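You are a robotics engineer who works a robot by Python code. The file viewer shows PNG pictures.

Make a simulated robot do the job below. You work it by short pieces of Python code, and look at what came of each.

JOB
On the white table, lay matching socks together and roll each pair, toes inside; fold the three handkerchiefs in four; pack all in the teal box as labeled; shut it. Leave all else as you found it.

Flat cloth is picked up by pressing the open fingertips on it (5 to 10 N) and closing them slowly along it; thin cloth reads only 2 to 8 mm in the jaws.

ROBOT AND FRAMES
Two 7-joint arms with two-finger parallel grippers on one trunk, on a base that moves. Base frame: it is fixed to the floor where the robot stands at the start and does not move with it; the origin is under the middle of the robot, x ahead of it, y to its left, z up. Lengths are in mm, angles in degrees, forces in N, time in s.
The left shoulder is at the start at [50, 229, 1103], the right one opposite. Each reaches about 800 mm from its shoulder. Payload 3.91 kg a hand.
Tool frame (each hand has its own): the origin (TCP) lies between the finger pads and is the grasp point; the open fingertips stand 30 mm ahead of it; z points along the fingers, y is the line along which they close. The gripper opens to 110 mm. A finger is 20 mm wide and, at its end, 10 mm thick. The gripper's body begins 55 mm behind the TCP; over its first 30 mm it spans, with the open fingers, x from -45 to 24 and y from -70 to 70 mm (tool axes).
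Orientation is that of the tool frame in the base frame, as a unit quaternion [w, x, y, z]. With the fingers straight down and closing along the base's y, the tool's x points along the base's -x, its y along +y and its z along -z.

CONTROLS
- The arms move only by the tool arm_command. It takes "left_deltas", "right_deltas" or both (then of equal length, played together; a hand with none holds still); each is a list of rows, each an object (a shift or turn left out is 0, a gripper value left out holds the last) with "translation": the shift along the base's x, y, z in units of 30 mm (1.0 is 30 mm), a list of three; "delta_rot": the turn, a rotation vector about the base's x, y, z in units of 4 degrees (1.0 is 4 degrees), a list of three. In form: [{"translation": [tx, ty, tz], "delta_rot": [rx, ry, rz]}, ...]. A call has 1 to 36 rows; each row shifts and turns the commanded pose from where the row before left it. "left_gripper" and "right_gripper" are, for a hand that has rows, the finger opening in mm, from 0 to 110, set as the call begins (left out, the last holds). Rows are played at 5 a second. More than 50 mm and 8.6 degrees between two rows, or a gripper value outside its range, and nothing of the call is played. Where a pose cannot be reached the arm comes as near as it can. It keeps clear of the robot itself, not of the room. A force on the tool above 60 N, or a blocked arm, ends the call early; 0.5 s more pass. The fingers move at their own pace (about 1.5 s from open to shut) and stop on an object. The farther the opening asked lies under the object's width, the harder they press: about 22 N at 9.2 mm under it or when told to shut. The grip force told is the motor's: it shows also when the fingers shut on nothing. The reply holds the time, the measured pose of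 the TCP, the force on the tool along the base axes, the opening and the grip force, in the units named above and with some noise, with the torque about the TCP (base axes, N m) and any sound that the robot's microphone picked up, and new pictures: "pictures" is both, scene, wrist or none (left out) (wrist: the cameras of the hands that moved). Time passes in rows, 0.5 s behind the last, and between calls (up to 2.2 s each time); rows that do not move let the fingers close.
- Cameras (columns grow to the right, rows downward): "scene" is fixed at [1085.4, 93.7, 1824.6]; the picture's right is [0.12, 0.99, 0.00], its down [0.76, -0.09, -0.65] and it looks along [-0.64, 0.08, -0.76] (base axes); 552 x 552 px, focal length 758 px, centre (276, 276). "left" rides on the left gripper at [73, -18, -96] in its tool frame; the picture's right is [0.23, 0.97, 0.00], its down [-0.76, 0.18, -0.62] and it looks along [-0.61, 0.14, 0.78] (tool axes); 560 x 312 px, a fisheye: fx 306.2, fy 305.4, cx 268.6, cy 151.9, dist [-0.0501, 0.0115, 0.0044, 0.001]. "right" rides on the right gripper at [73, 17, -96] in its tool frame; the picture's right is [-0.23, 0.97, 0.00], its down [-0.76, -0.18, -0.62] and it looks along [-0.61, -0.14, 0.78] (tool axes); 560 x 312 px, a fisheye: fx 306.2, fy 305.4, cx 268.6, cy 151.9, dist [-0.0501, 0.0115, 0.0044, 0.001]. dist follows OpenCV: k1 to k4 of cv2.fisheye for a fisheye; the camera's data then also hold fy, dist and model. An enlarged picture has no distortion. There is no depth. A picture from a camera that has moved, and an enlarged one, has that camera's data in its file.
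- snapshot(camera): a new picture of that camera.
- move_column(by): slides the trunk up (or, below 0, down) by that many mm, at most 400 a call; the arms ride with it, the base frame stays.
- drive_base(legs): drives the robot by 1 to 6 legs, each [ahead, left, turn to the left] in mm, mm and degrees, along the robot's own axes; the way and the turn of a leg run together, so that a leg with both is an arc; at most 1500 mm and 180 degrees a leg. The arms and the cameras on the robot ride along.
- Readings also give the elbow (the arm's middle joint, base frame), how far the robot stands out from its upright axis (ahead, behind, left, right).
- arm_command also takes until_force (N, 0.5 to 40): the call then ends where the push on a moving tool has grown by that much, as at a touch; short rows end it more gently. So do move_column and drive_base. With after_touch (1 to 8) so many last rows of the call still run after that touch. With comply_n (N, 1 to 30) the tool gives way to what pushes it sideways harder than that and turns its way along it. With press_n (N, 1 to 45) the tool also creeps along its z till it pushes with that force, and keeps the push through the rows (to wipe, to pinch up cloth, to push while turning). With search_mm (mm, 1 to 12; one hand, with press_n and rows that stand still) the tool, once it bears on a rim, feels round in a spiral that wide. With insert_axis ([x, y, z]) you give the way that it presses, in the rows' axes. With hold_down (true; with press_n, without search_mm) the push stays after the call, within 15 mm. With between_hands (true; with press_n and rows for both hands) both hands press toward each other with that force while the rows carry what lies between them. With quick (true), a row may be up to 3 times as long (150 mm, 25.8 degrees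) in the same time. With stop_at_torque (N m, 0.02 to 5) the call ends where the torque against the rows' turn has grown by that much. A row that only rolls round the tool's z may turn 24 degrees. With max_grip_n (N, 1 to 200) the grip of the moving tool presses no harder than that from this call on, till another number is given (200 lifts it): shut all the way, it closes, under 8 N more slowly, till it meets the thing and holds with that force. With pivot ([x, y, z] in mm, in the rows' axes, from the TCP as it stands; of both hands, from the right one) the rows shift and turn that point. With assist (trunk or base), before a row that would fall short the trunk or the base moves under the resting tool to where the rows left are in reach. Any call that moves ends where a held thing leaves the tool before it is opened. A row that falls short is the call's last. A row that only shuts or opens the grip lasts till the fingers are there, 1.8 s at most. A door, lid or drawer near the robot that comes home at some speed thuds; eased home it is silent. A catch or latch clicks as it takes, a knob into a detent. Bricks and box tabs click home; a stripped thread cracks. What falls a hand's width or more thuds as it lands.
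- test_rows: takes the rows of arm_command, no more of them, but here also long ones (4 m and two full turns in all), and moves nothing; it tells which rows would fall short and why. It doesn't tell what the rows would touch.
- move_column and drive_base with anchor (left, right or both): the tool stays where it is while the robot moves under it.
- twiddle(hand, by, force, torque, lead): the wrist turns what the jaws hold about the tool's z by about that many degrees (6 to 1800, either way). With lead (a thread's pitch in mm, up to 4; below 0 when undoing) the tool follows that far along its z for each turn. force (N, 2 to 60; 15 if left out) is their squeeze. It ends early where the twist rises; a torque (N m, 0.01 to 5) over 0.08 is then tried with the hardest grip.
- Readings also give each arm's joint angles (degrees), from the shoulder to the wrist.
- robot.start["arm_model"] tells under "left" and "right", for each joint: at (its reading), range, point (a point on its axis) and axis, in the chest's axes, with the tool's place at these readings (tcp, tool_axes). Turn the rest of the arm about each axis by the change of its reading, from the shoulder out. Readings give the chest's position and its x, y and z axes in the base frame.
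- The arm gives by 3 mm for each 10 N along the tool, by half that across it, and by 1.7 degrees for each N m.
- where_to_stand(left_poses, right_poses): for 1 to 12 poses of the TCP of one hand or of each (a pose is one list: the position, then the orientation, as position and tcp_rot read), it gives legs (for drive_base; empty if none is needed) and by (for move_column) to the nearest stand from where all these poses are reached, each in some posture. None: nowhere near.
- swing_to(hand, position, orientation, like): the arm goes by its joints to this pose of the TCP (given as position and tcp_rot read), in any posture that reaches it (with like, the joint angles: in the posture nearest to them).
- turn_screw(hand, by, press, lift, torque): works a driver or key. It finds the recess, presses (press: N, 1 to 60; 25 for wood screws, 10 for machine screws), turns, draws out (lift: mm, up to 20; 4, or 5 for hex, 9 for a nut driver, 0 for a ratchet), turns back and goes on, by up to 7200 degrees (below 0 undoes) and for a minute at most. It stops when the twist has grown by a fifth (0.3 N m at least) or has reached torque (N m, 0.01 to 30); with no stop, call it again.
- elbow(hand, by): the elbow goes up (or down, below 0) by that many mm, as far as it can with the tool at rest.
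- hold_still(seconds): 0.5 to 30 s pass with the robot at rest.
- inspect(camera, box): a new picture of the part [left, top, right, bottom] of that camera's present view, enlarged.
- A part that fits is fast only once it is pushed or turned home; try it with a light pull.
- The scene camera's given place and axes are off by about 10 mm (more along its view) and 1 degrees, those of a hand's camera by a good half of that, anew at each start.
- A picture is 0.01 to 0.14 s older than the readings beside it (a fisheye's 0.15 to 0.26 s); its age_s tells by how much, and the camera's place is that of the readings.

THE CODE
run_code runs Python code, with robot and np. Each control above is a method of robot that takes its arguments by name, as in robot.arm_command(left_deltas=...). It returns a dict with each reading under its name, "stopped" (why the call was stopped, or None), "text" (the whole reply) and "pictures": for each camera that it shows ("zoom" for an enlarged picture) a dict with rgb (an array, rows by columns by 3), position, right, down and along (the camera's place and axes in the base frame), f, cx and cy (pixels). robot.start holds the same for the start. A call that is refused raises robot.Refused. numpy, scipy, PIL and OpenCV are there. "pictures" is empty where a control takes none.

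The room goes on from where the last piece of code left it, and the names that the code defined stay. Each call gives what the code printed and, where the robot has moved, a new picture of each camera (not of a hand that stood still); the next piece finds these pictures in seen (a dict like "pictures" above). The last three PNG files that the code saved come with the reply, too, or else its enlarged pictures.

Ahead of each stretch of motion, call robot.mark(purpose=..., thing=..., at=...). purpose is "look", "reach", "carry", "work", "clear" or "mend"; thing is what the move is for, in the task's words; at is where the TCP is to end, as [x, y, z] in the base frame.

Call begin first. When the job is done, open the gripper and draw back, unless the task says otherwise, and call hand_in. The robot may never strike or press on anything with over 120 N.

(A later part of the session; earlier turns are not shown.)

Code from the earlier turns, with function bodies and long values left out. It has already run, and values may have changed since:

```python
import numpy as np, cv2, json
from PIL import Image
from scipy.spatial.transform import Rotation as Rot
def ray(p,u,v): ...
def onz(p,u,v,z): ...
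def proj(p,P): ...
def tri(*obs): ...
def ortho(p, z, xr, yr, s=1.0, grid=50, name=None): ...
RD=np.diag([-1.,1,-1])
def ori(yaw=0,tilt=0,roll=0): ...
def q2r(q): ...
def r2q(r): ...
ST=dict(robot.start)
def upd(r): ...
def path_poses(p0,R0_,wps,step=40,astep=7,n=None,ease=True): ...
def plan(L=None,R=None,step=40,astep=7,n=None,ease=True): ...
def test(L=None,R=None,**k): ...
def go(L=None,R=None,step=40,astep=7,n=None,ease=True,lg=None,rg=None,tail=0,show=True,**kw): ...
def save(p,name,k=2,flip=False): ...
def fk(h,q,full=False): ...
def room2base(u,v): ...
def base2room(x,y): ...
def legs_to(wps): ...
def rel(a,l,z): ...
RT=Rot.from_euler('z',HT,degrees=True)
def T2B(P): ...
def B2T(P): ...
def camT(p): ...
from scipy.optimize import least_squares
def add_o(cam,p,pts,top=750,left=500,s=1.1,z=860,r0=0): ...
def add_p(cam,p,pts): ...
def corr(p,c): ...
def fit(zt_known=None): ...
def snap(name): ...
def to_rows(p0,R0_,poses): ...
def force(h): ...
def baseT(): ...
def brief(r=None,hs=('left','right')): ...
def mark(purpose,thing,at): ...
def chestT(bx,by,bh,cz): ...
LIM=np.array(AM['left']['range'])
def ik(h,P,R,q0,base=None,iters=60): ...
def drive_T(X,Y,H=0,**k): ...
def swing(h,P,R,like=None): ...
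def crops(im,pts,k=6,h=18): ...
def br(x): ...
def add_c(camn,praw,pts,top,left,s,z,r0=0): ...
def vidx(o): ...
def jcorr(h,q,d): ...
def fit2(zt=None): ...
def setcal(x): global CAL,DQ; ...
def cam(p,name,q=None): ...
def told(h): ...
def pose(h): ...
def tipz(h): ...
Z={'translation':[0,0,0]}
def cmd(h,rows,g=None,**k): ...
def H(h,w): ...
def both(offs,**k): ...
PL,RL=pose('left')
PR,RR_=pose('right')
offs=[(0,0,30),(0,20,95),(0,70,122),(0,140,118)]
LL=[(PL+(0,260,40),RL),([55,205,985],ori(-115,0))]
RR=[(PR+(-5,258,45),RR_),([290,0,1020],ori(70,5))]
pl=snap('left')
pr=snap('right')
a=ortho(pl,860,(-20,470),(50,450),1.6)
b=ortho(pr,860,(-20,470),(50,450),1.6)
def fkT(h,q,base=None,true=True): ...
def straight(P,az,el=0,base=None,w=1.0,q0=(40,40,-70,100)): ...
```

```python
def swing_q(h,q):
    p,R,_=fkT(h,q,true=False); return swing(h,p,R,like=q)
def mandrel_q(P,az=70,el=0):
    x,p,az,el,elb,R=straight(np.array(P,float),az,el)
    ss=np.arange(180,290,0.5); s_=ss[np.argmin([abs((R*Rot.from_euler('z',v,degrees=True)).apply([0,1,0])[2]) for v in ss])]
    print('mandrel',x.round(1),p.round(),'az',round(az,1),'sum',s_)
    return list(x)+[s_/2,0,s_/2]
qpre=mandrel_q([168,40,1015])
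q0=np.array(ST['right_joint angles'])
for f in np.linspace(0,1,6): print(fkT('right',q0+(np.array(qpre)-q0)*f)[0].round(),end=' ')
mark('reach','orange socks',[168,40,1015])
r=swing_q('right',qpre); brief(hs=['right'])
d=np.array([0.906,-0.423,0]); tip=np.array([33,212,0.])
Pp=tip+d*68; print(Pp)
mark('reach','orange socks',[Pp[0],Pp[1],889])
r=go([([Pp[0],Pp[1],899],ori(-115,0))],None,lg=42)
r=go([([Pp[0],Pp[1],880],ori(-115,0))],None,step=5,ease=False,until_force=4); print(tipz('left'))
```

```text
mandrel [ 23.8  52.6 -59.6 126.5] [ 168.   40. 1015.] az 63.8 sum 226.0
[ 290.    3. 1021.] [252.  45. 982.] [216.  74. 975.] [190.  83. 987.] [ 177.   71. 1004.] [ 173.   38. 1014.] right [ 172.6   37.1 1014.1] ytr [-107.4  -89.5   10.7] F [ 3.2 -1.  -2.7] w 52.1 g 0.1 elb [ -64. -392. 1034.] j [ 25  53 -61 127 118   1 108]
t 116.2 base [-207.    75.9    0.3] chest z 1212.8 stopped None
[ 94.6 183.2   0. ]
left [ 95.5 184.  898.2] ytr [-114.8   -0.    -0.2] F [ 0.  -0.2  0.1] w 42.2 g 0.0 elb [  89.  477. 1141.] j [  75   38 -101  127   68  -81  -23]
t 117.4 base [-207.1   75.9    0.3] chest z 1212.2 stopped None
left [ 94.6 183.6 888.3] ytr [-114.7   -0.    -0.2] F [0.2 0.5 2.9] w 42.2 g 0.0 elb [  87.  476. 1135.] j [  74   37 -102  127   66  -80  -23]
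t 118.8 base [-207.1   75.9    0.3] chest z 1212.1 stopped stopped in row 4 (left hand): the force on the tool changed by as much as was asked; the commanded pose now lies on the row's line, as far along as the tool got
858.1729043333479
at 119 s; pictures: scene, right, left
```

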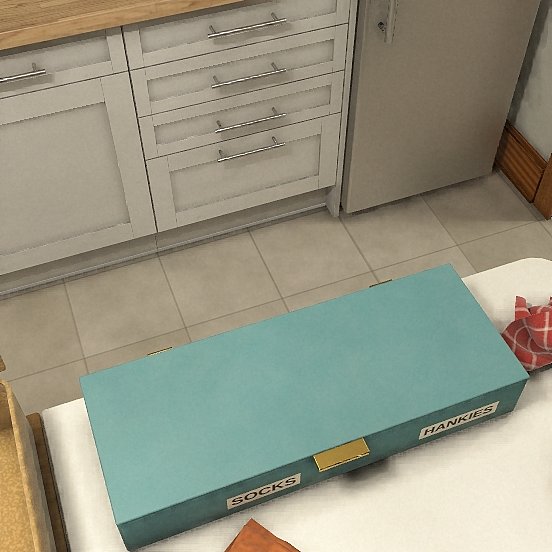

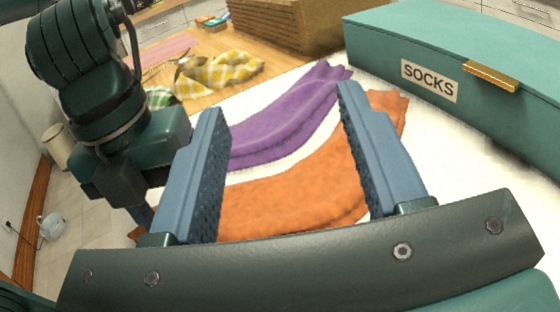

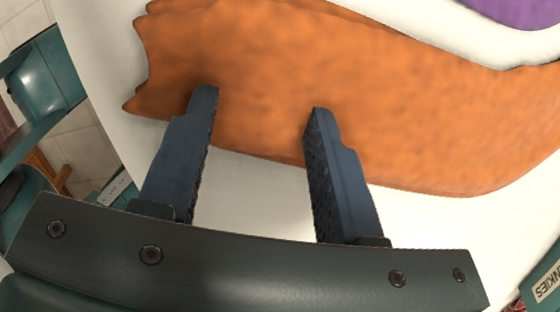

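```python
mark('work','orange socks',[95,184,888])
r=cmd('left',[Z]*3,press_n=9)
r=cmd('left',[Z]*4,g=0,press_n=9); brief(hs=['left'])
r=upd(robot.hold_still(seconds=0.5)); brief(hs=['left'])
z=robot.inspect(camera='left',box=[150,0,370,220])
```

```text
left [ 94.5 183.3 887.2] ytr [-114.9    0.    -0.1] F [-1.1  0.1 11.2] w 6.9 g 8.3 elb [  87.  476. 1134.] j [  73   38 -102  127   66  -80  -23]
t 125.4 base [-207.1   75.9    0.3] chest z 1212.2 stopped None
left [ 94.5 183.3 887.2] ytr [-114.9    0.    -0.1] F [-0.9 -0.3 10.8] w 6.9 g 9.0 elb [  87.  476. 1134.] j [  73   37 -102  127   66  -80  -23]
t 125.9 base [-207.1   75.9    0.3] chest z 1212.2 stopped None
at 126 s; pictures: scene, right, left, 101_zoom.png
```

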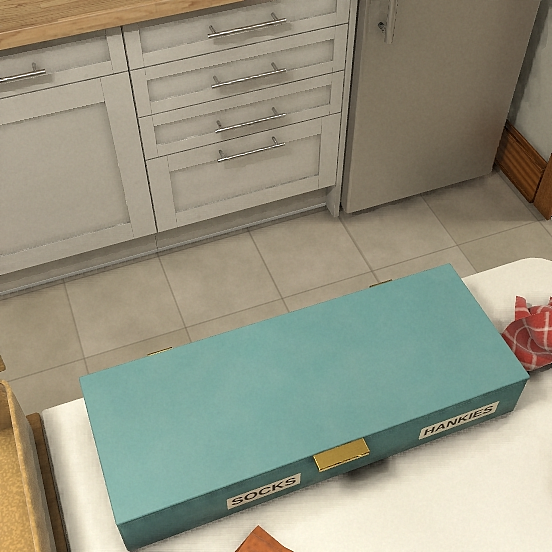

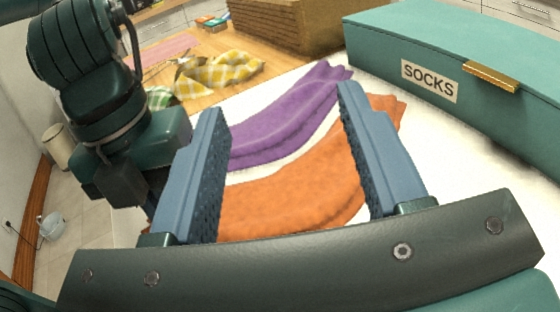

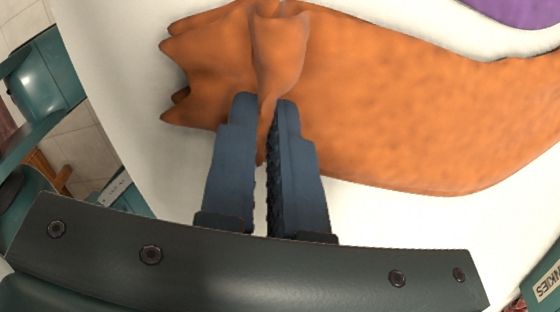

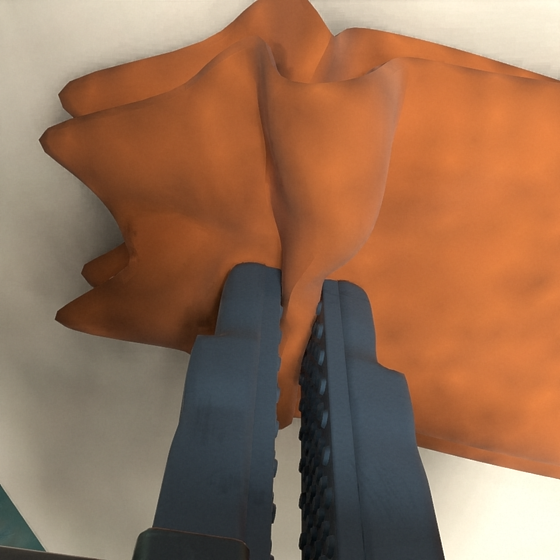

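```python
LL=[([105,180,925],None),([150,168,1010],None),([205,160,1062],ori(-108,0))]
test(LL)
mark('work','orange socks',[205,160,1062])
r=go(LL,None,step=22,lg=0,tail=3); 
pr=snap('right'); save(pr['raw'],'a.png',2)
```

```text
7 rows: every row is in reach
left [ 204.7  161.2 1059.5] ytr [-108.     0.2    0. ] F [-0.  -0.1 -0.1] w 6.5 g 8.4 elb [ 117.  446. 1223.] j [ 92  31 -85 108  93 -94 -32]
t 129.0 base [-207.1   75.9    0.3] chest z 1211.6 stopped None
at 129 s; pictures: scene, left, a.png
```

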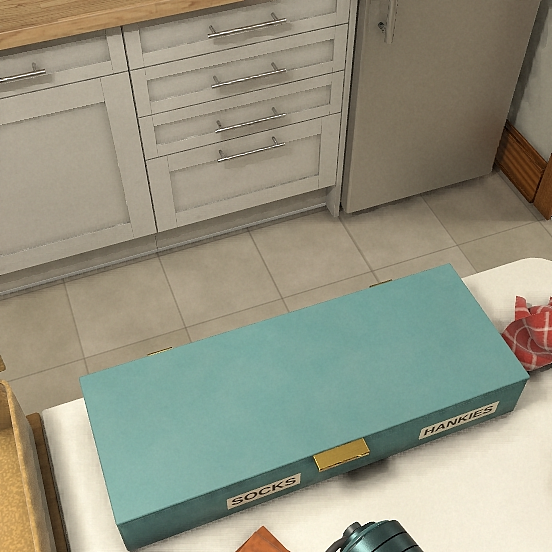

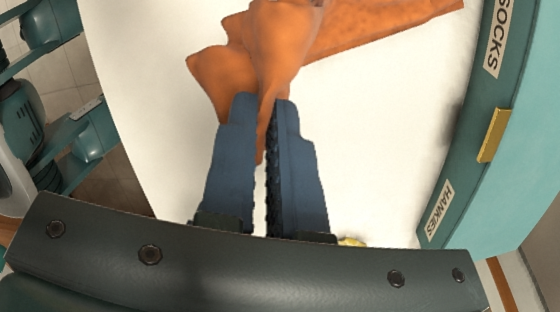

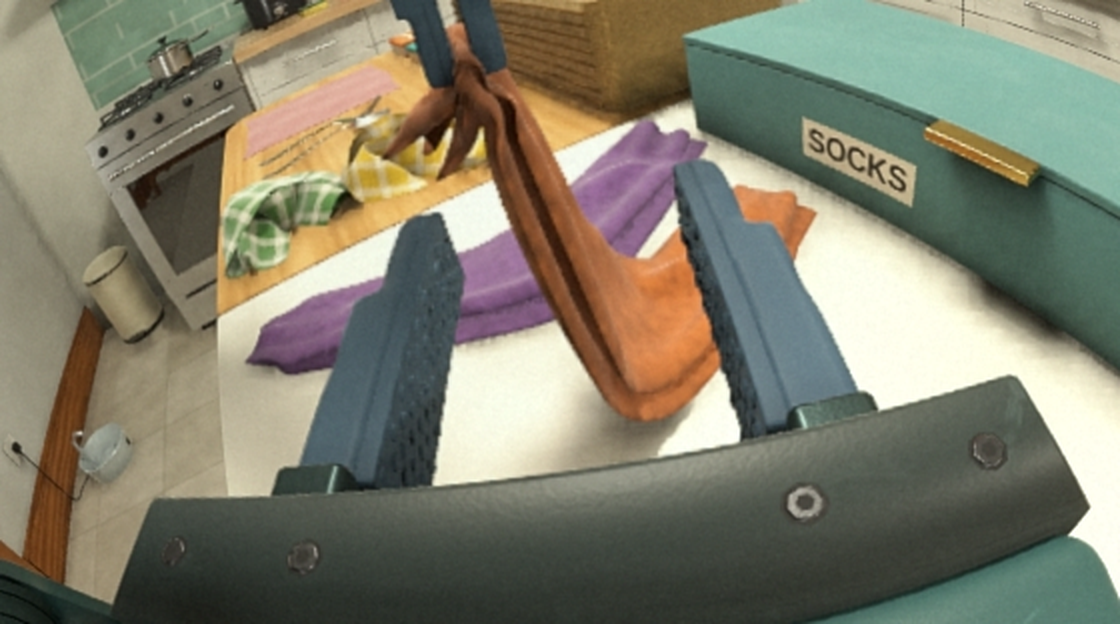

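```python
z=robot.inspect(camera='right',box=[165,0,385,220])
zp=cam(z['pictures']['zoom'],'right')
PLc,_=pose('left'); print(PLc, proj(zp,PLc+[0,0,-30]), proj(zp,PLc+[0,0,-45]))
```

```text
[ 204.7  161.2 1059.5] [179.6 117.4] [193.2 162.9]
at 129 s; pictures: 107_zoom.png
```

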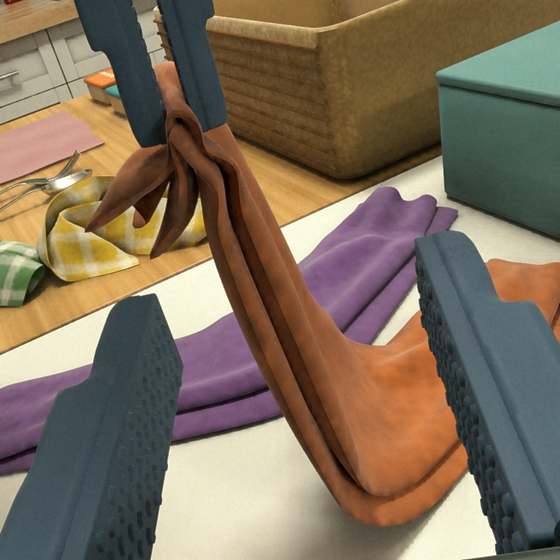

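```python
mark('reach','orange socks',[196,143,1011])
r=cmd('right',[Z],g=84); brief(hs=['right'])
qm=mandrel_q([196,143,1011])
q0=np.array(ST['right_joint angles'])
for f in np.linspace(0,1,5): print(fkT('right',q0+(np.array(qm)-q0)*f)[0].round(),end=' ')
r=swing_q('right',qm); r=upd(robot.hold_still(seconds=0.5)); brief()
```

```text
right [ 172.6   37.2 1014.2] ytr [-77.3 -89.4  40.6] F [ 2.9 -1.2 -2.8] w 84.0 g 0.0 elb [ -62. -392. 1035.] j [ 25  53 -61 127 118   1 108]
t 129.8 base [-207.1   75.9    0.3] chest z 1211.6 stopped None
mandrel [ 44.5  35.5 -76.9 112. ] [ 196.  143. 1011.] az 72.8 sum 231.5
[ 172.   38. 1014.] [ 183.   61. 1012.] [ 191.   87. 1011.] [ 197.  114. 1010.] [ 201.  141. 1010.] left [ 204.4  161.2 1059.3] ytr [-108.     0.2    0. ] F [-0.  -0.2 -0.1] w 6.5 g 7.7 elb [ 117.  446. 1223.] j [ 92  31 -85 108  93 -94 -32]
right [ 201.4  141.1 1010.8] ytr [-156.8  -89.6  -47.9] F [ 3.  -1.2 -3.1] w 84.0 g 0.1 elb [  32. -318. 1027.] j [ 45  35 -77 112 122   0 110]
t 131.7 base [-207.1   75.9    0.3] chest z 1211.6 stopped None
at 132 s; pictures: scene, right
```

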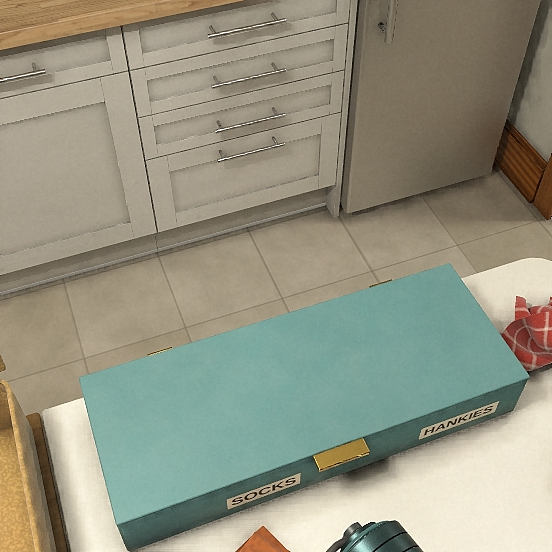

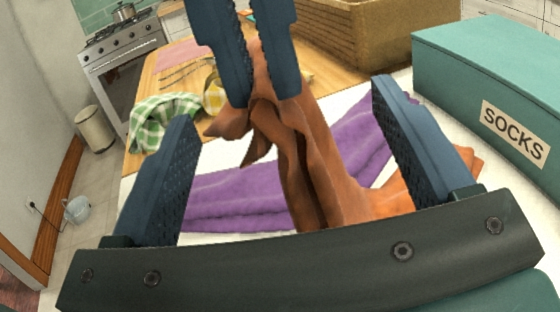

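```python
mark('work','orange socks',[201,141,1011])
r=cmd('right',[Z]*2,g=0); r=upd(robot.hold_still(seconds=0.5)); brief()
z=robot.inspect(camera='right',box=[165,0,385,220])
z=robot.inspect(camera='left',box=[150,0,390,240])
```

```text
left [ 205.5  161.1 1059.9] ytr [-108.1    0.3    0.3] F [ 3.8 -1.2  0.5] w 6.9 g 9.0 elb [ 117.  446. 1223.] j [ 92  31 -85 108  93 -94 -32]
right [ 199.2  142.  1010.8] ytr [-156.3  -89.6  -47.9] F [-0.8 -0.1 -3.2] w 8.2 g 21.6 elb [  32. -318. 1026.] j [ 44  35 -77 112 122  -1 110]
t 133.8 base [-207.1   75.9    0.3] chest z 1211.6 stopped None
at 134 s; pictures: scene, right, 114_zoom.png, 115_zoom.png
```

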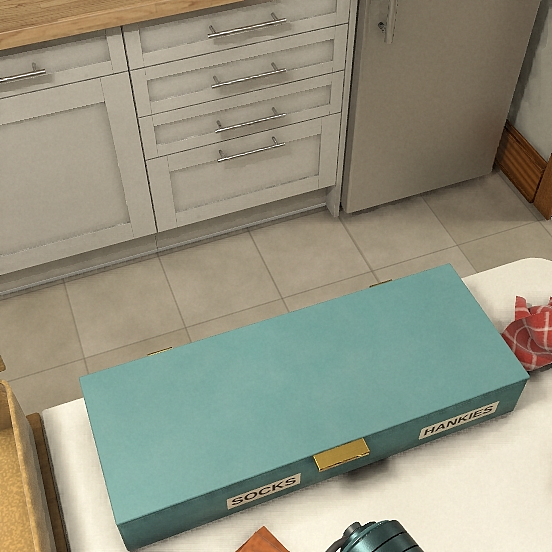

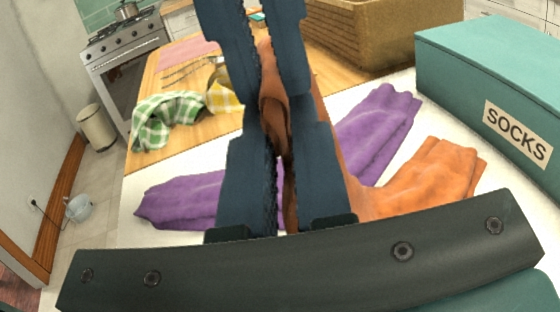

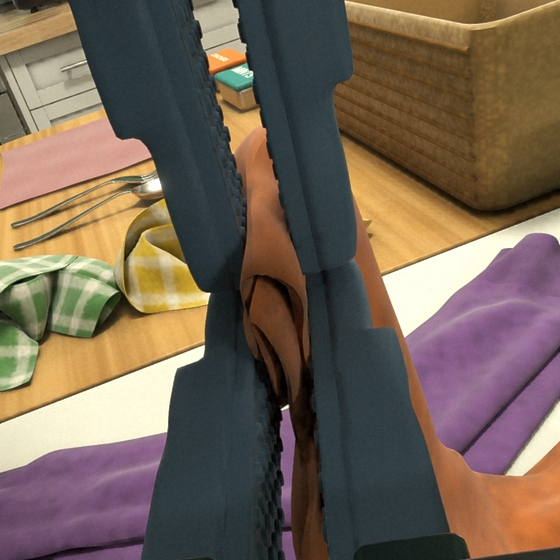

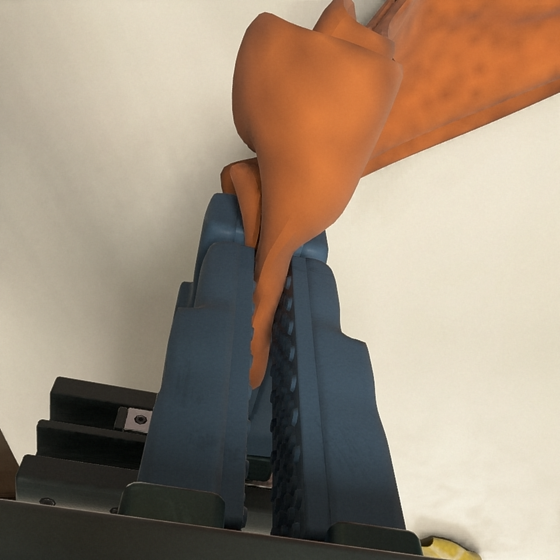

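```python
mark('clear','orange socks',[250,300,1050])
r=cmd('left',[Z]*1,g=30)
LL=[([205,165,1090],None),([228,235,1095],ori(-108,14)),([250,300,1050],ori(-108,30))]
test(LL)
r=go(LL,None,lg=90,tail=2)
z=robot.inspect(camera='left',box=[150,20,390,260])
```

```text
7 rows: every row is in reach
left [ 248.5  300.8 1049.6] ytr [-108.2   30.4    0.5] F [ 0.5 -0.5 -0.2] w 89.9 g 0.1 elb [  26.  550. 1180.] j [ 79  56 -74  94 112 -86 -71]
t 136.5 base [-207.    75.9    0.3] chest z 1212.1 stopped None
at 137 s; pictures: scene, right, left, 120_zoom.png
```

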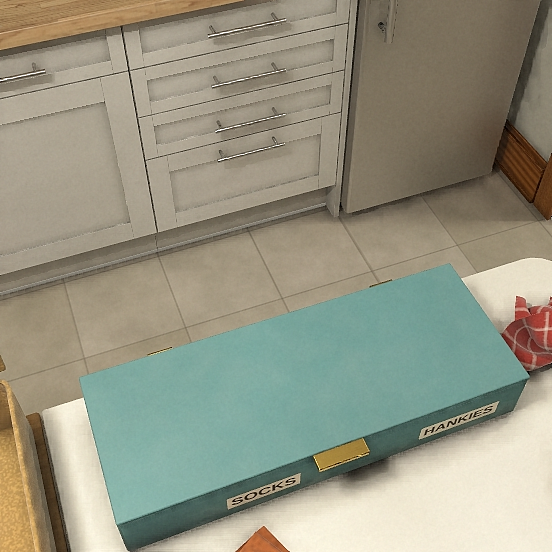

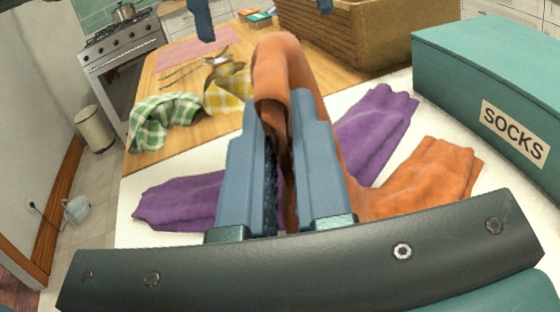

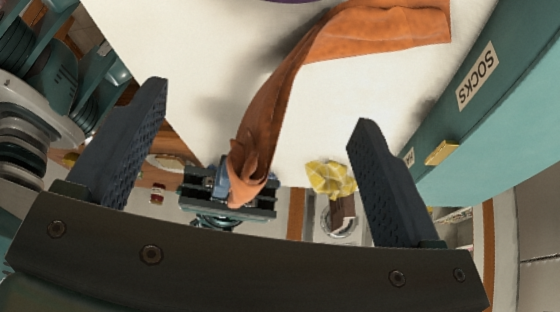

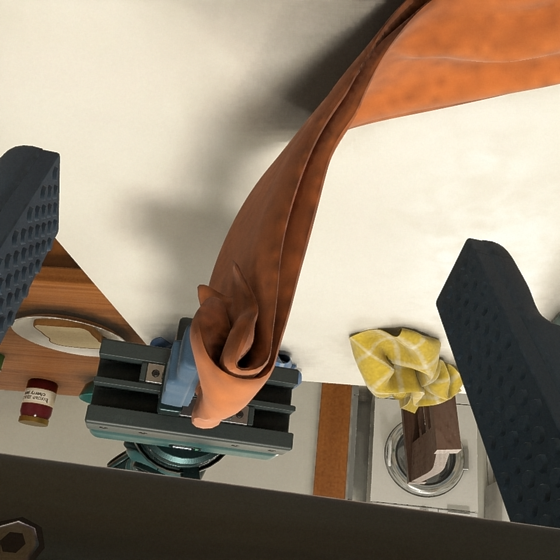

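```python
def zoom(name,box,flip=True):
    p=robot.inspect(camera=name,box=[int(b) for b in box])['pictures']['zoom']; return p
def zoomat(name,P,half=90):
    pc=snap(name); u,v=proj(pc,P); W,Hh=(552,552) if name=='scene' else (560,312)
    half=min(half,Hh//2); u=np.clip(u,half,W-half); v=np.clip(v,half,Hh-half)
    return cam(zoom(name,[u-half,v-half,u+half,v+half]),name)
def mosaic(ps,name='a.png',flip=None):
    ims=[p['rgb'][::-1,::-1] if (flip is None or flip[i]) else p['rgb'] for i,p in enumerate(ps)]
    h=max(i.shape[0] for i in ims); ims=[np.pad(i,((0,h-i.shape[0]),(0,0),(0,0))) for i in ims]
    Image.fromarray(np.hstack(ims)).save(name)
mark('work','orange socks',[199,142,1011])
q=list(ST['right_joint angles']); q[5]=0; q[4]-=100; q[6]-=100
r=swing_q('right',q); r=upd(robot.hold_still(seconds=0.5)); brief(hs=['right'])
mosaic([zoomat('left',[210,175,990],100)])
```

```text
Traceback (most recent call last):
  File "code46", line 13, in <module>
    r=swing_q('right',q); r=upd(robot.hold_still(seconds=0.5)); brief(hs=['right'])
  File "code39", line 2, in swing_q
    p,R,_=fkT(h,q,true=False); return swing(h,p,R,like=q)
                                      ~~~~~^^^^^^^^^^^^^^
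  File "code18", line 6, in swing
    return upd(robot.swing_to(**k))
               ~~~~~~~~~~~~~~^^^^^
Refused: it found no way there; nothing moved
at 137 s; pictures: scene
```

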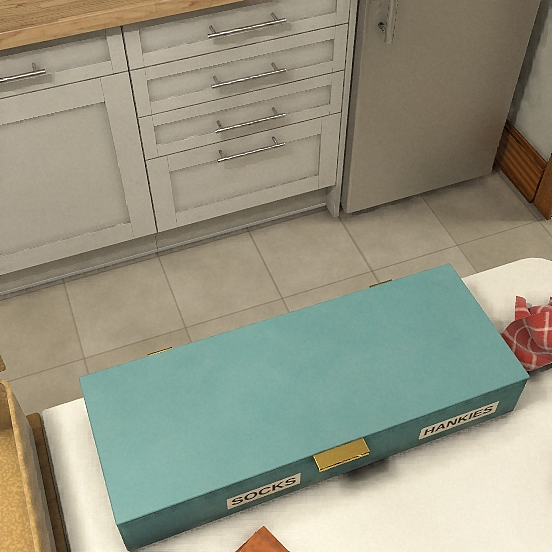

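```python
def spin_rows(h,deg,per=15,shift=(0,0,0)):
    n=int(np.ceil(abs(deg)/per)); z=q2r(ST[h+'_tcp_rot']).apply([0,0,1])
    return [{'translation':[float(v) for v in RT.apply(np.array(shift,float))/30/n],'delta_rot':[float(v) for v in z*deg/n/4]} for _ in range(n)]
for dg in(-200,-280,-400,-540):
    print(dg,robot.test_rows(right_deltas=spin_rows('right',dg,20))['text'])
r=upd(robot.hold_still(seconds=0.5)); print([ (k,v) for k,v in r.items() if 'allow' in k])
```

```text
-200 every row is in reach
-280 every row is in reach
-400 every row is in reach
-540 every row is in reach
[]
at 137 s; pictures: scene
```

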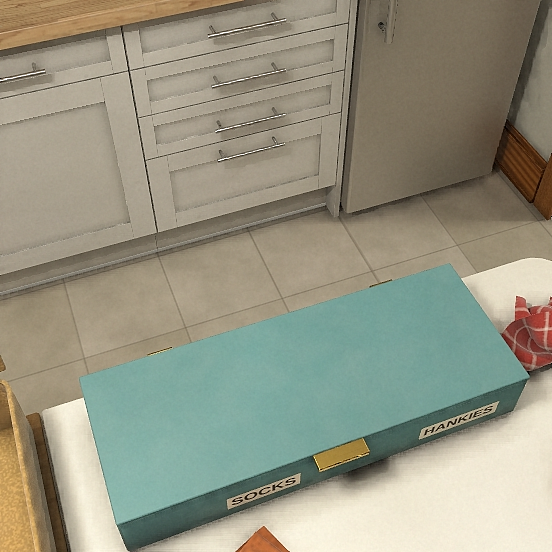

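```python
mark('work','orange socks',[199,142,1011])
r=cmd('right',spin_rows('right',-200,14)+[Z]); brief(hs=['right'])
print(robot.test_rows(right_deltas=spin_rows('right',-350,20))['text'])
mosaic([zoomat('left',[210,175,990],100)])
```

```text
right [ 196.8  142.8 1011. ] ytr [163.   70.2 -90.1] F [ 2.9 -1.  -3.1] w 7.1 g 21.6 elb [  34. -318. 1028.] j [ 45  35 -77 112   6   0  26]
t 140.7 base [-207.1   75.9    0.3] chest z 1212.0 stopped None
every row is in reach
at 141 s; pictures: scene, right, a.png
```

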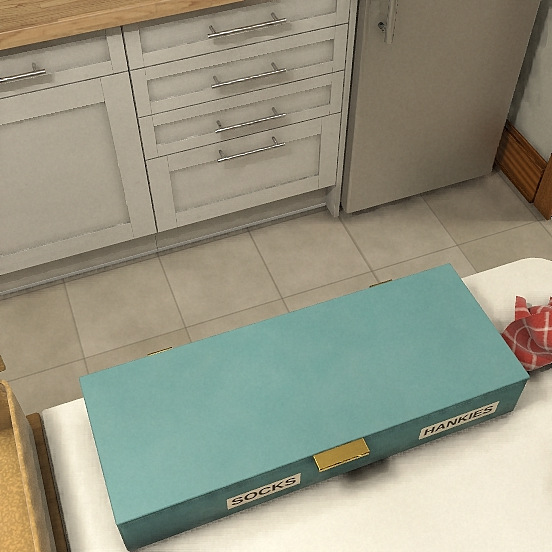

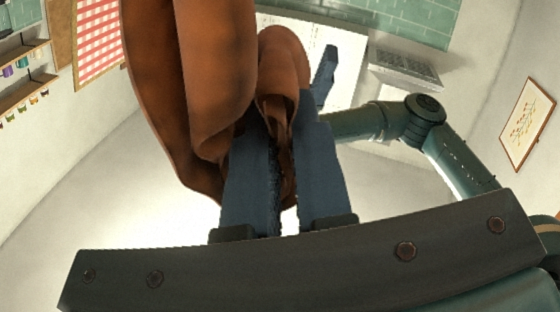

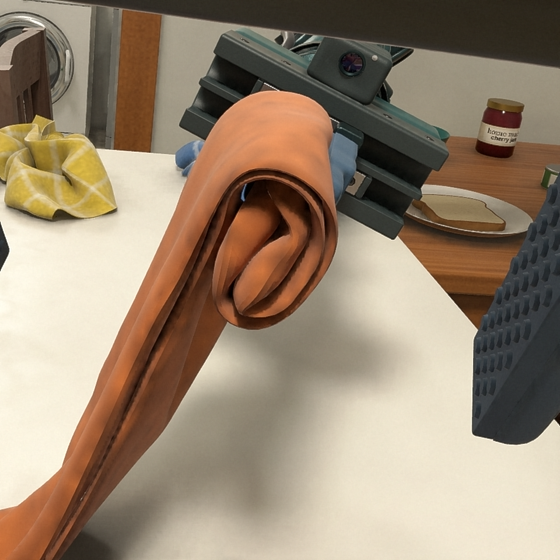

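```python
r=cmd('right',spin_rows('right',-150,14)+[Z]); brief(hs=['right'])
mosaic([zoomat('left',[210,175,970],140)])
```

```text
right [ 195.1  143.1 1007.9] ytr [168.8 -79.9 -84. ] F [ 2.9 -1.1 -3.1] w 6.7 g 21.9 elb [  32. -318. 1027.] j [ 44  35 -77 112 -68   0 -51]
t 143.5 base [-207.1   75.9    0.3] chest z 1212.1 stopped None
at 144 s; pictures: scene, right, a.png
```

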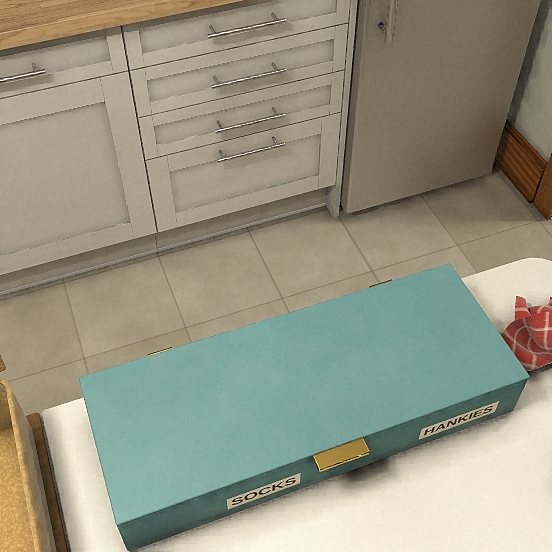

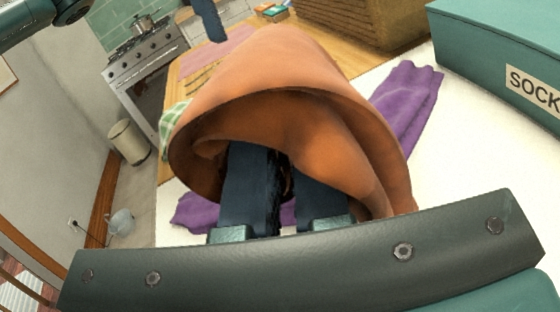

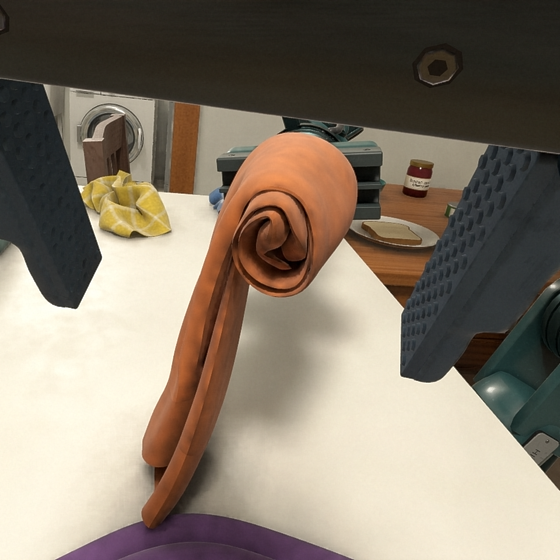

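```python
print(robot.test_rows(right_deltas=spin_rows('right',-205,14))['text'])
r=cmd('right',spin_rows('right',-205,14)+[Z]); brief(hs=['right'])
mosaic([zoomat('left',[210,175,980],120)])
```

```text
every row is in reach
right [ 199.5  141.6 1006.4] ytr [156.   75.1 -84.4] F [ 2.9 -1.  -3.1] w 6.7 g 21.8 elb [  33. -318. 1027.] j [  45   35  -77  112 -161    0 -162]
t 147.3 base [-207.1   75.9    0.3] chest z 1211.8 stopped None
at 148 s; pictures: scene, right, a.png
```

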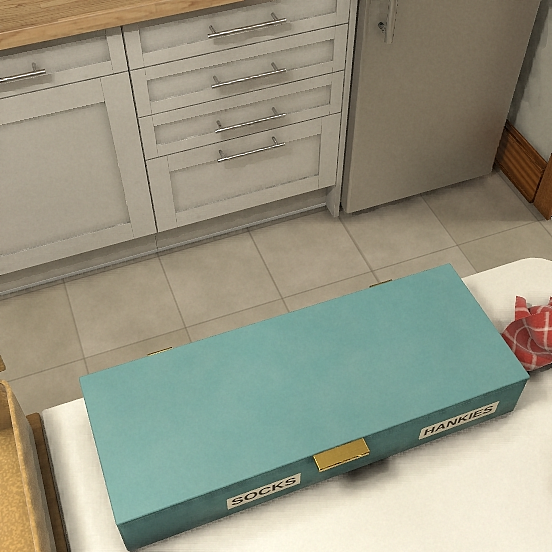

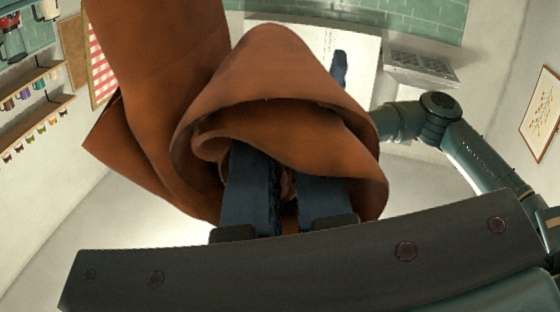

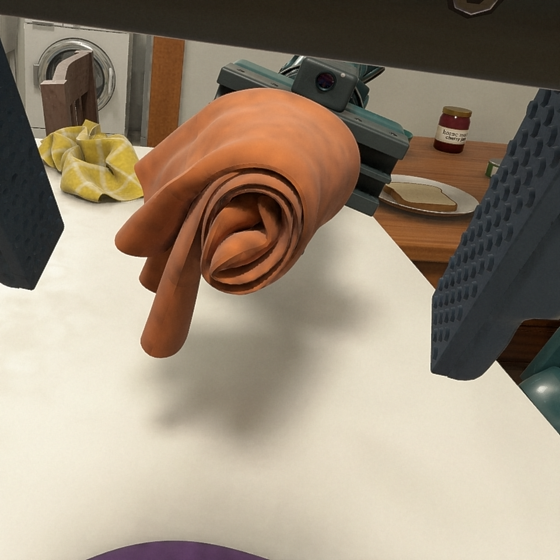

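```python
PR,RR_=pose('right'); a_=RR_.apply([0,0,1]); print(PR,a_)
zl=zoomat('left',[210,175,1000],90)
im=zl['rgb'].copy()
for t in(30,50,60,70,80):
    u,v=proj(zl,PR+a_*t); cv2.circle(im,(int(u),int(v)),3,(0,255,0),-1); cv2.putText(im,str(t),(int(u)+5,int(v)),0,0.4,(255,255,255),1)
pr=snap('right'); im2=cv2.resize(pr['rgb'],None,fx=1.8,fy=1.8)
for t in(30,50,60,70,80):
    u,v=proj(pr,PR+a_*t+RR_.apply([17,0,0]))*1.8; cv2.circle(im2,(int(u),int(v)),3,(0,255,0),-1); cv2.putText(im2,str(t),(int(u)+5,int(v)),0,0.4,(255,255,255),1)
Image.fromarray(np.hstack([im,im2[:560,150:800]])).save('a.png')
print(np.linalg.norm(zl['position']-(PR+a_*65))/zl['f'])
```

```text
[ 199.5  141.6 1006.4] [ 0.3  0.9 -0. ]
0.2677557382540486
at 148 s; pictures: a.png
```

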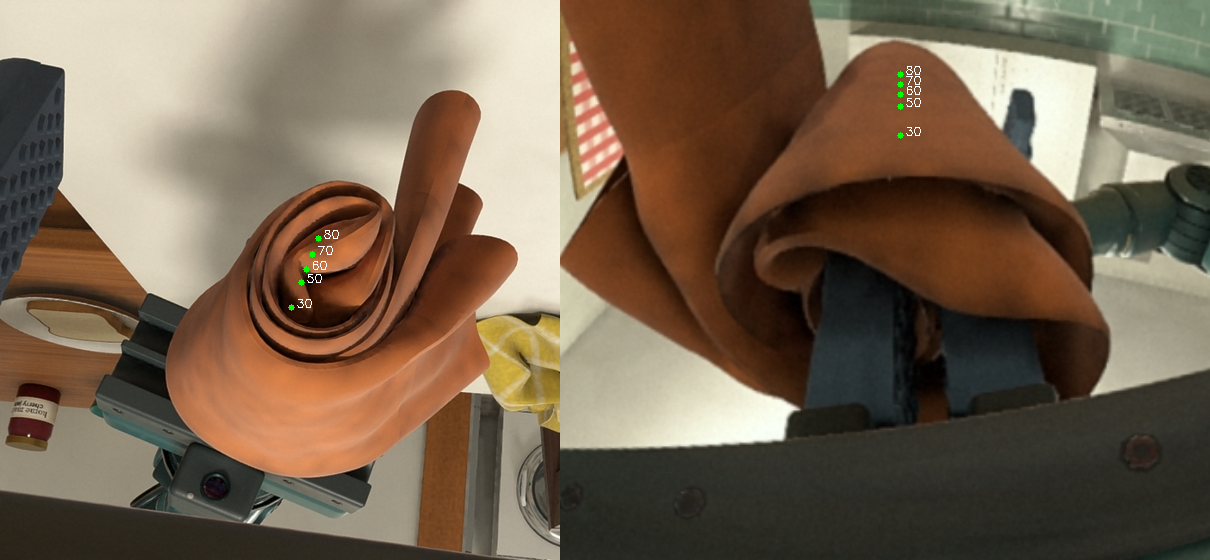

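```python
X,e=tri((zl,325,182),(pr,(897-560+150)/1.8,42/1.8)); print(X,e,'t',(X-PR)@a_)
def onplane(p,u,v,P0,n):
    o,d=ray(p,u,v); return o+d*((P0-o)@n)/(d@n)
d_=np.array([a_[1],-a_[0],0]); d_/=np.linalg.norm(d_)
for nm,(u,v) in dict(bottom=(338,182),top=(318,360),rear=(248,285),front=(395,250),tail1=(455,92),tail2=(505,245)).items():
    Q=onplane(zl,u,v,PR+a_*66,a_)-PR; print(nm,round(Q@d_),round(Q[2]))
G=PR+a_*52+d_*3+[0,0,10]; yaw=np.degrees(np.arctan2(-a_[1],-a_[0])); print(G,yaw)
LL=[(G+a_*35+[0,0,50],ori(yaw,18)),(G,ori(yaw,15))]
test(LL);
```

```text
[216.6 177.7 966.8] [1.0, 1.0] t 40.61593394071207
bottom 5 -27
top 6 25
rear -15 8
front 23 -9
tail1 36 -65
tail2 54 -17
[ 218.9  190.  1015.1] -108.57089200477361
5 rows: every row is in reach
at 148 s; pictures: scene
```

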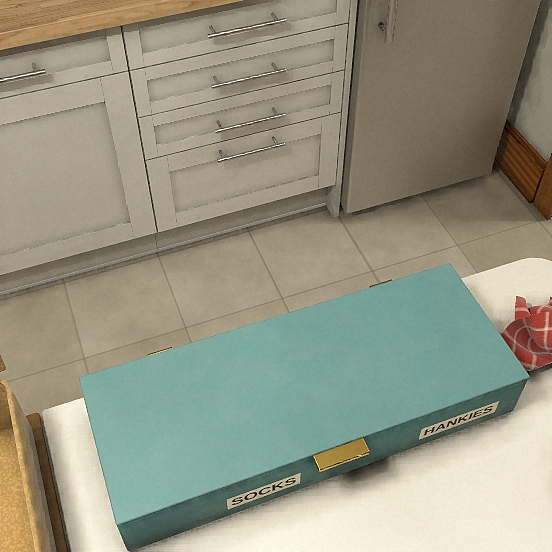

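```python
zl1=zl
mark('reach','orange socks',G)
r=go([(G+a_*28+d_*6+[0,0,48],ori(yaw,15))],None,lg=110,tail=2)
zl2=zoomat('left',PR+a_*50,100)
im=zl2['rgb'].copy()
for t in(30,50,60,70,80):
    u,v=proj(zl2,PR+a_*t); cv2.circle(im,(int(u),int(v)),3,(0,255,0),-1); cv2.putText(im,str(t),(int(u)+5,int(v)),0,0.4,(255,255,255),1)
Image.fromarray(np.hstack([im,zl1['rgb']])).save('a.png')
```

```text
left [ 234.2  214.4 1062.3] ytr [-108.3   14.9   -0.2] F [ 0.5 -0.1  0.1] w 109.8 g 0.0 elb [  80.  501. 1203.] j [ 87  43 -80 103 101 -88 -49]
t 149.4 base [-207.1   76.     0.3] chest z 1212.1 stopped None
at 150 s; pictures: scene, left, a.png
```

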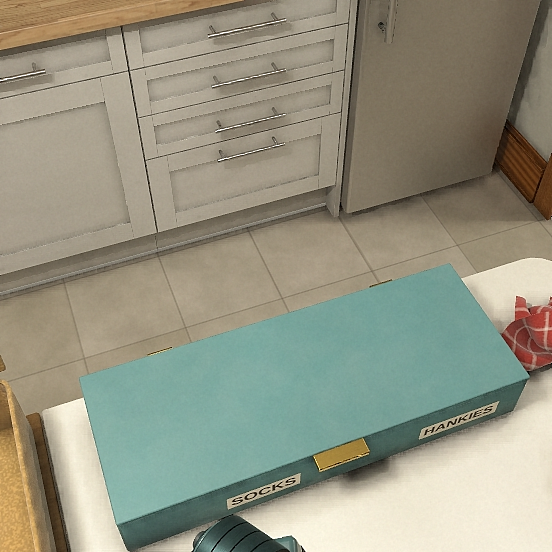

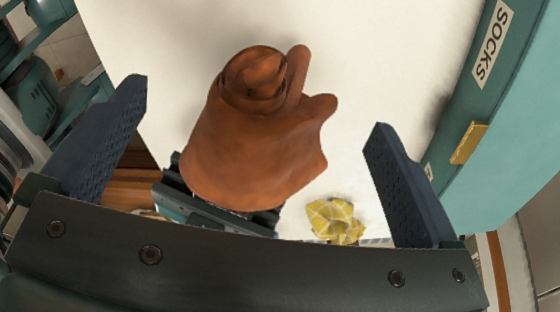

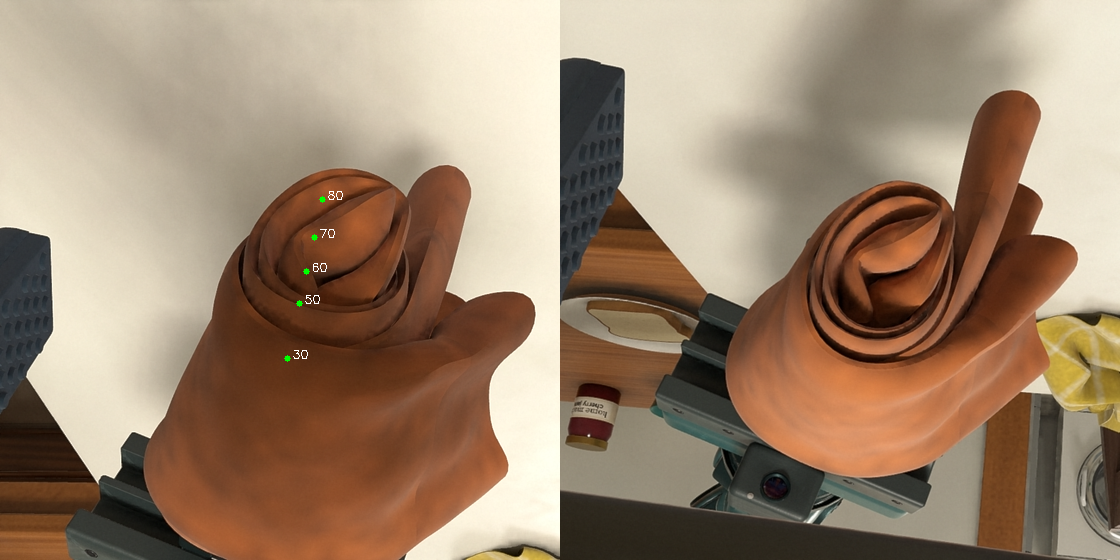

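```python
for nm,(p2,p1) in dict(core_tip=((392,187),(380,204)),bottom=((338,169),(338,181)),outer_top=((340,347),(322,360)),inner_top=((350,312),(320,336)),tail1=((448,166),(455,91)),tail2=((535,312),(517,258)),tail2r=((508,467),(490,368)),rim=((250,555),(280,472))).items():
    X,e=tri((zl2,*p2),(zl1,*p1)); Q=X-PR; print(nm,'t',round(Q@a_),'d',round(Q@d_),'z',round(Q[2]),e)
```

```text
core_tip t 78 d 15 z -16 [0.2, 0.2]
bottom t 75 d 3 z -22 [0.3, 0.3]
outer_top t 64 d 8 z 25 [1.1, 1.1]
inner_top t 70 d 7 z 20 [2.4, 2.4]
tail1 t 51 d 40 z -77 [0.7, 0.7]
tail2 t 43 d 66 z -25 [0.1, 0.1]
tail2r t -1 d 75 z -3 [0.1, 0.1]
rim t 8 d 3 z 46 [3.2, 3.2]
at 150 s; pictures: none, as the robot has not moved
```

```python
G=PR+a_*53+d_*6+[0,0,12]
mark('reach','orange socks',G)
r=go([(G+a_*6+[0,0,15],ori(yaw,15)),(G,ori(yaw,15))],None,step=20)
mark('work','orange socks',G)
r=cmd('left',[Z]*2,g=0,max_grip_n=8); r=upd(robot.hold_still(seconds=0.5)); brief()
mosaic([zoomat('left',PR+a_*40,130)])
```

```text
left [ 222.2  189.6 1017. ] ytr [-108.7   14.9    0.1] F [-0.  -0.5 -0.1] w 109.8 g 0.0 elb [  86.  492. 1181.] j [ 82  41 -82 106  95 -83 -46]
t 151.0 base [-207.    75.9    0.3] chest z 1212.1 stopped None
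left [ 221.8  190.4 1016.8] ytr [-108.8   14.8   -0. ] F [-0.   0.4  0. ] w 27.1 g 4.9 elb [  86.  492. 1181.] j [ 82  41 -82 106  95 -83 -46]
right [ 200.   141.5 1006.3] ytr [155.5  75.6 -83.9] F [ 3.5 -2.  -2.8] w 6.7 g 22.5 elb [  33. -318. 1027.] j [  45   35  -77  112 -161    0 -162]
t 157.3 base [-207.1   75.9    0.3] chest z 1212.1 stopped None
at 158 s; pictures: scene, left, a.png
```

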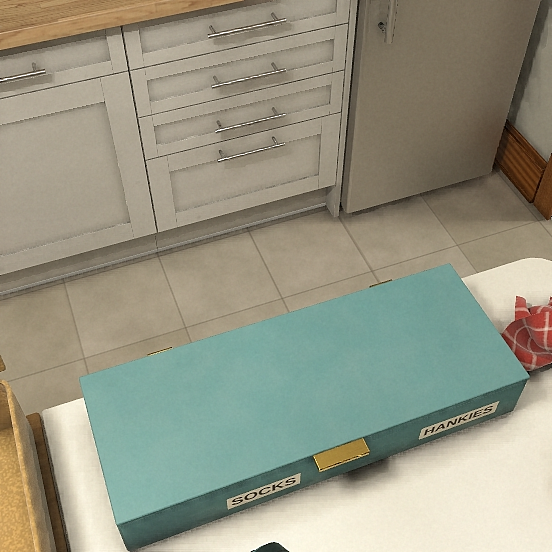

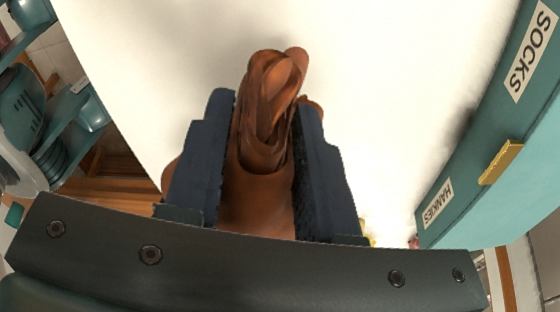

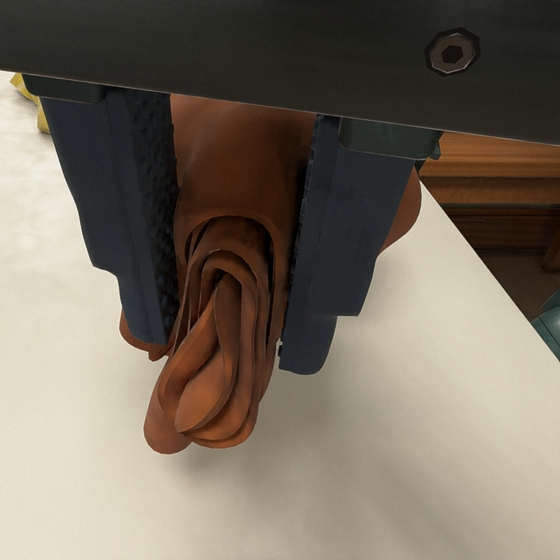

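```python
r=cmd('right',[Z]*1,g=12.5); brief()
PL,RL=pose('left')
mark('work','orange socks',PL+a_*75)
r=go([(PL+a_*75,RL)],None,step=8,tail=1,until_force=6); brief(hs=['right'])
mosaic([zoomat('left',pose('left')[0]-a_*20,140),snap('right')])
```

```text
left [ 222.8  190.2 1016.5] ytr [-108.5   14.8    0.1] F [2.1 0.5 0.1] w 24.8 g 6.5 elb [  86.  492. 1181.] j [ 82  41 -82 106  95 -83 -46]
right [ 199.5  141.2 1006.3] ytr [155.8  75.1 -84.1] F [ 1.1 -2.  -2.7] w 12.0 g 0.0 elb [  33. -318. 1027.] j [  45   35  -77  112 -161    0 -162]
t 158.9 base [-207.1   75.9    0.3] chest z 1212.1 stopped None
left [ 245.4  261.1 1014.6] ytr [-108.8   15.1    0.1] F [ 0.4 -0.3 -0.1] w 19.7 g 6.7 elb [  58.  525. 1184.] j [ 82  49 -82 101  98 -85 -59]
t 162.7 base [-207.1   75.9    0.3] chest z 1211.8 stopped None
right [ 200.   141.4 1006.2] ytr [155.9  75.  -84.2] F [ 3.1 -1.2 -3. ] w 12.8 g 0.0 elb [  33. -318. 1027.] j [  45   35  -77  112 -161    0 -162]
t 162.7 base [-207.1   75.9    0.3] chest z 1211.8 stopped None
at 163 s; pictures: scene, right, left, a.png
```

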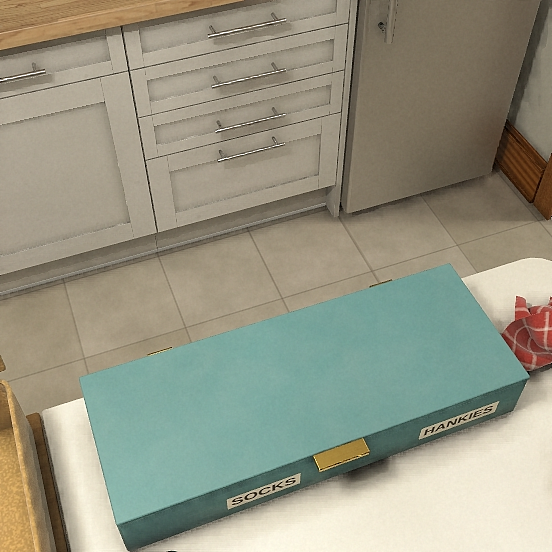

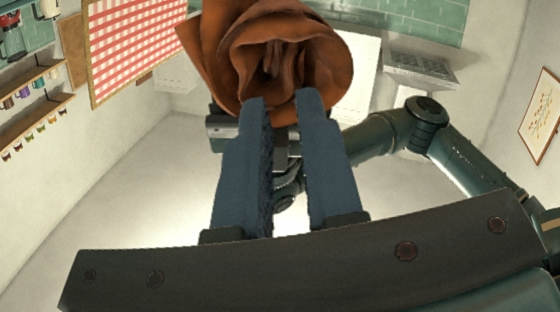

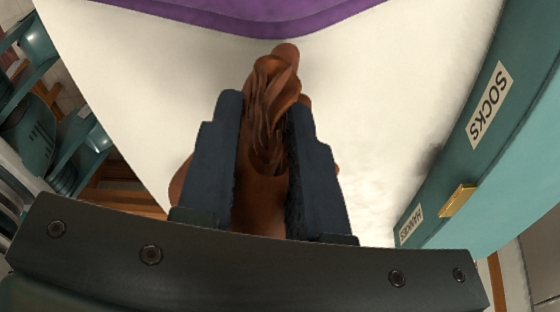

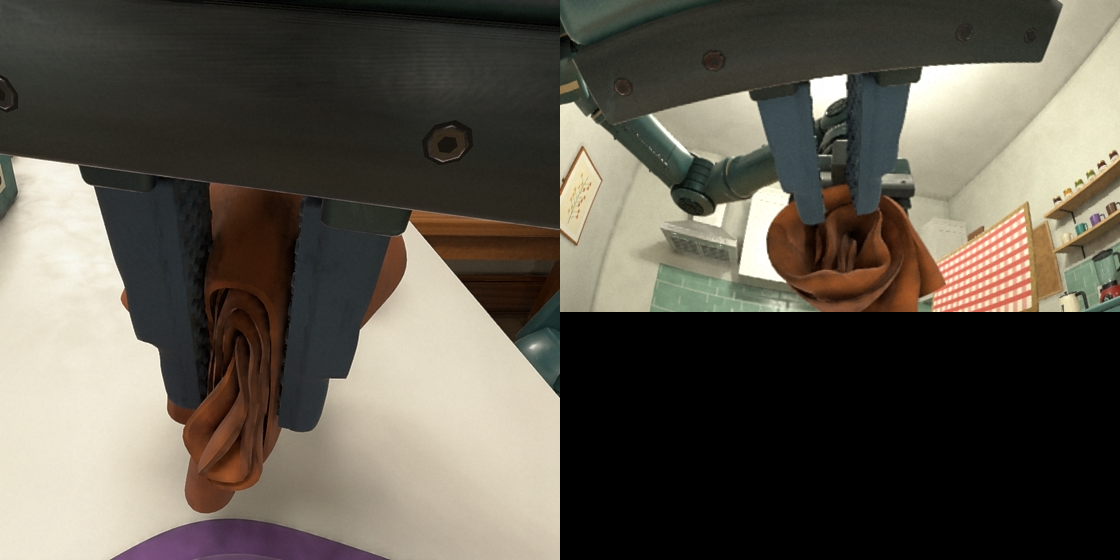

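```python
def ori2(yaw,tilt,roll): return Rot.from_euler('ZXY',[yaw,roll,-tilt],degrees=True)*Rot.from_matrix(RD)
LL=[([285,250,1000],ori2(-95,15,-15)),([300,215,960],ori2(-90,15,-25))]
L2=[([325,215,925],ori2(-90,15,-20)),([362,215,905],ori2(-90,15,0)),([385,215,899],ori2(-90,15,15))]
test(LL+L2)
rr=spin_rows('right',555,21); a=plan(LL,None,n=len(rr)); a['right_deltas']=rr
print(robot.test_rows(**a)['text'])
mark('carry','orange sock roll',[385,215,899])
r=upd(robot.arm_command(**a,right_gripper=84)); brief()
r=go(L2,None,step=12,astep=6,tail=2)
mosaic([zoomat('left',pose('left')[0]+[0,-20,-10],140),zoomat('right',pose('left')[0]+[0,-20,-10],100)],flip=[1,0])
```

```text
13 rows: every row is in reach
every row is in reach
left [301.1 215.2 959.1] ytr [-83.7  13.6 -25.7] F [ 0.5 -0.7  0.6] w 19.5 g 6.3 elb [ 125.  418. 1154.] j [ 78  25 -84  62 107 -96 -51]
right [ 200.7  141.2 1011. ] ytr [177.2 -89.1 -74.4] F [ 3.2 -1.3 -3.4] w 84.2 g 0.0 elb [   0. -304.  988.] j [ 33  32 -63 112  87 -11 138]
t 169.1 base [-207.    75.9    0.3] chest z 1211.7 stopped None
left [385.1 217.  898.6] ytr [-93.6  14.2  15.1] F [-0.6 -0.1  0.4] w 19.5 g 6.4 elb [ 108.  443. 1135.] j [ 74  30 -88  72  80 -59 -51]
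t 173.3 base [-207.1   75.9    0.3] chest z 1212.2 stopped None
at 175 s; pictures: scene, right, left, a.png
```

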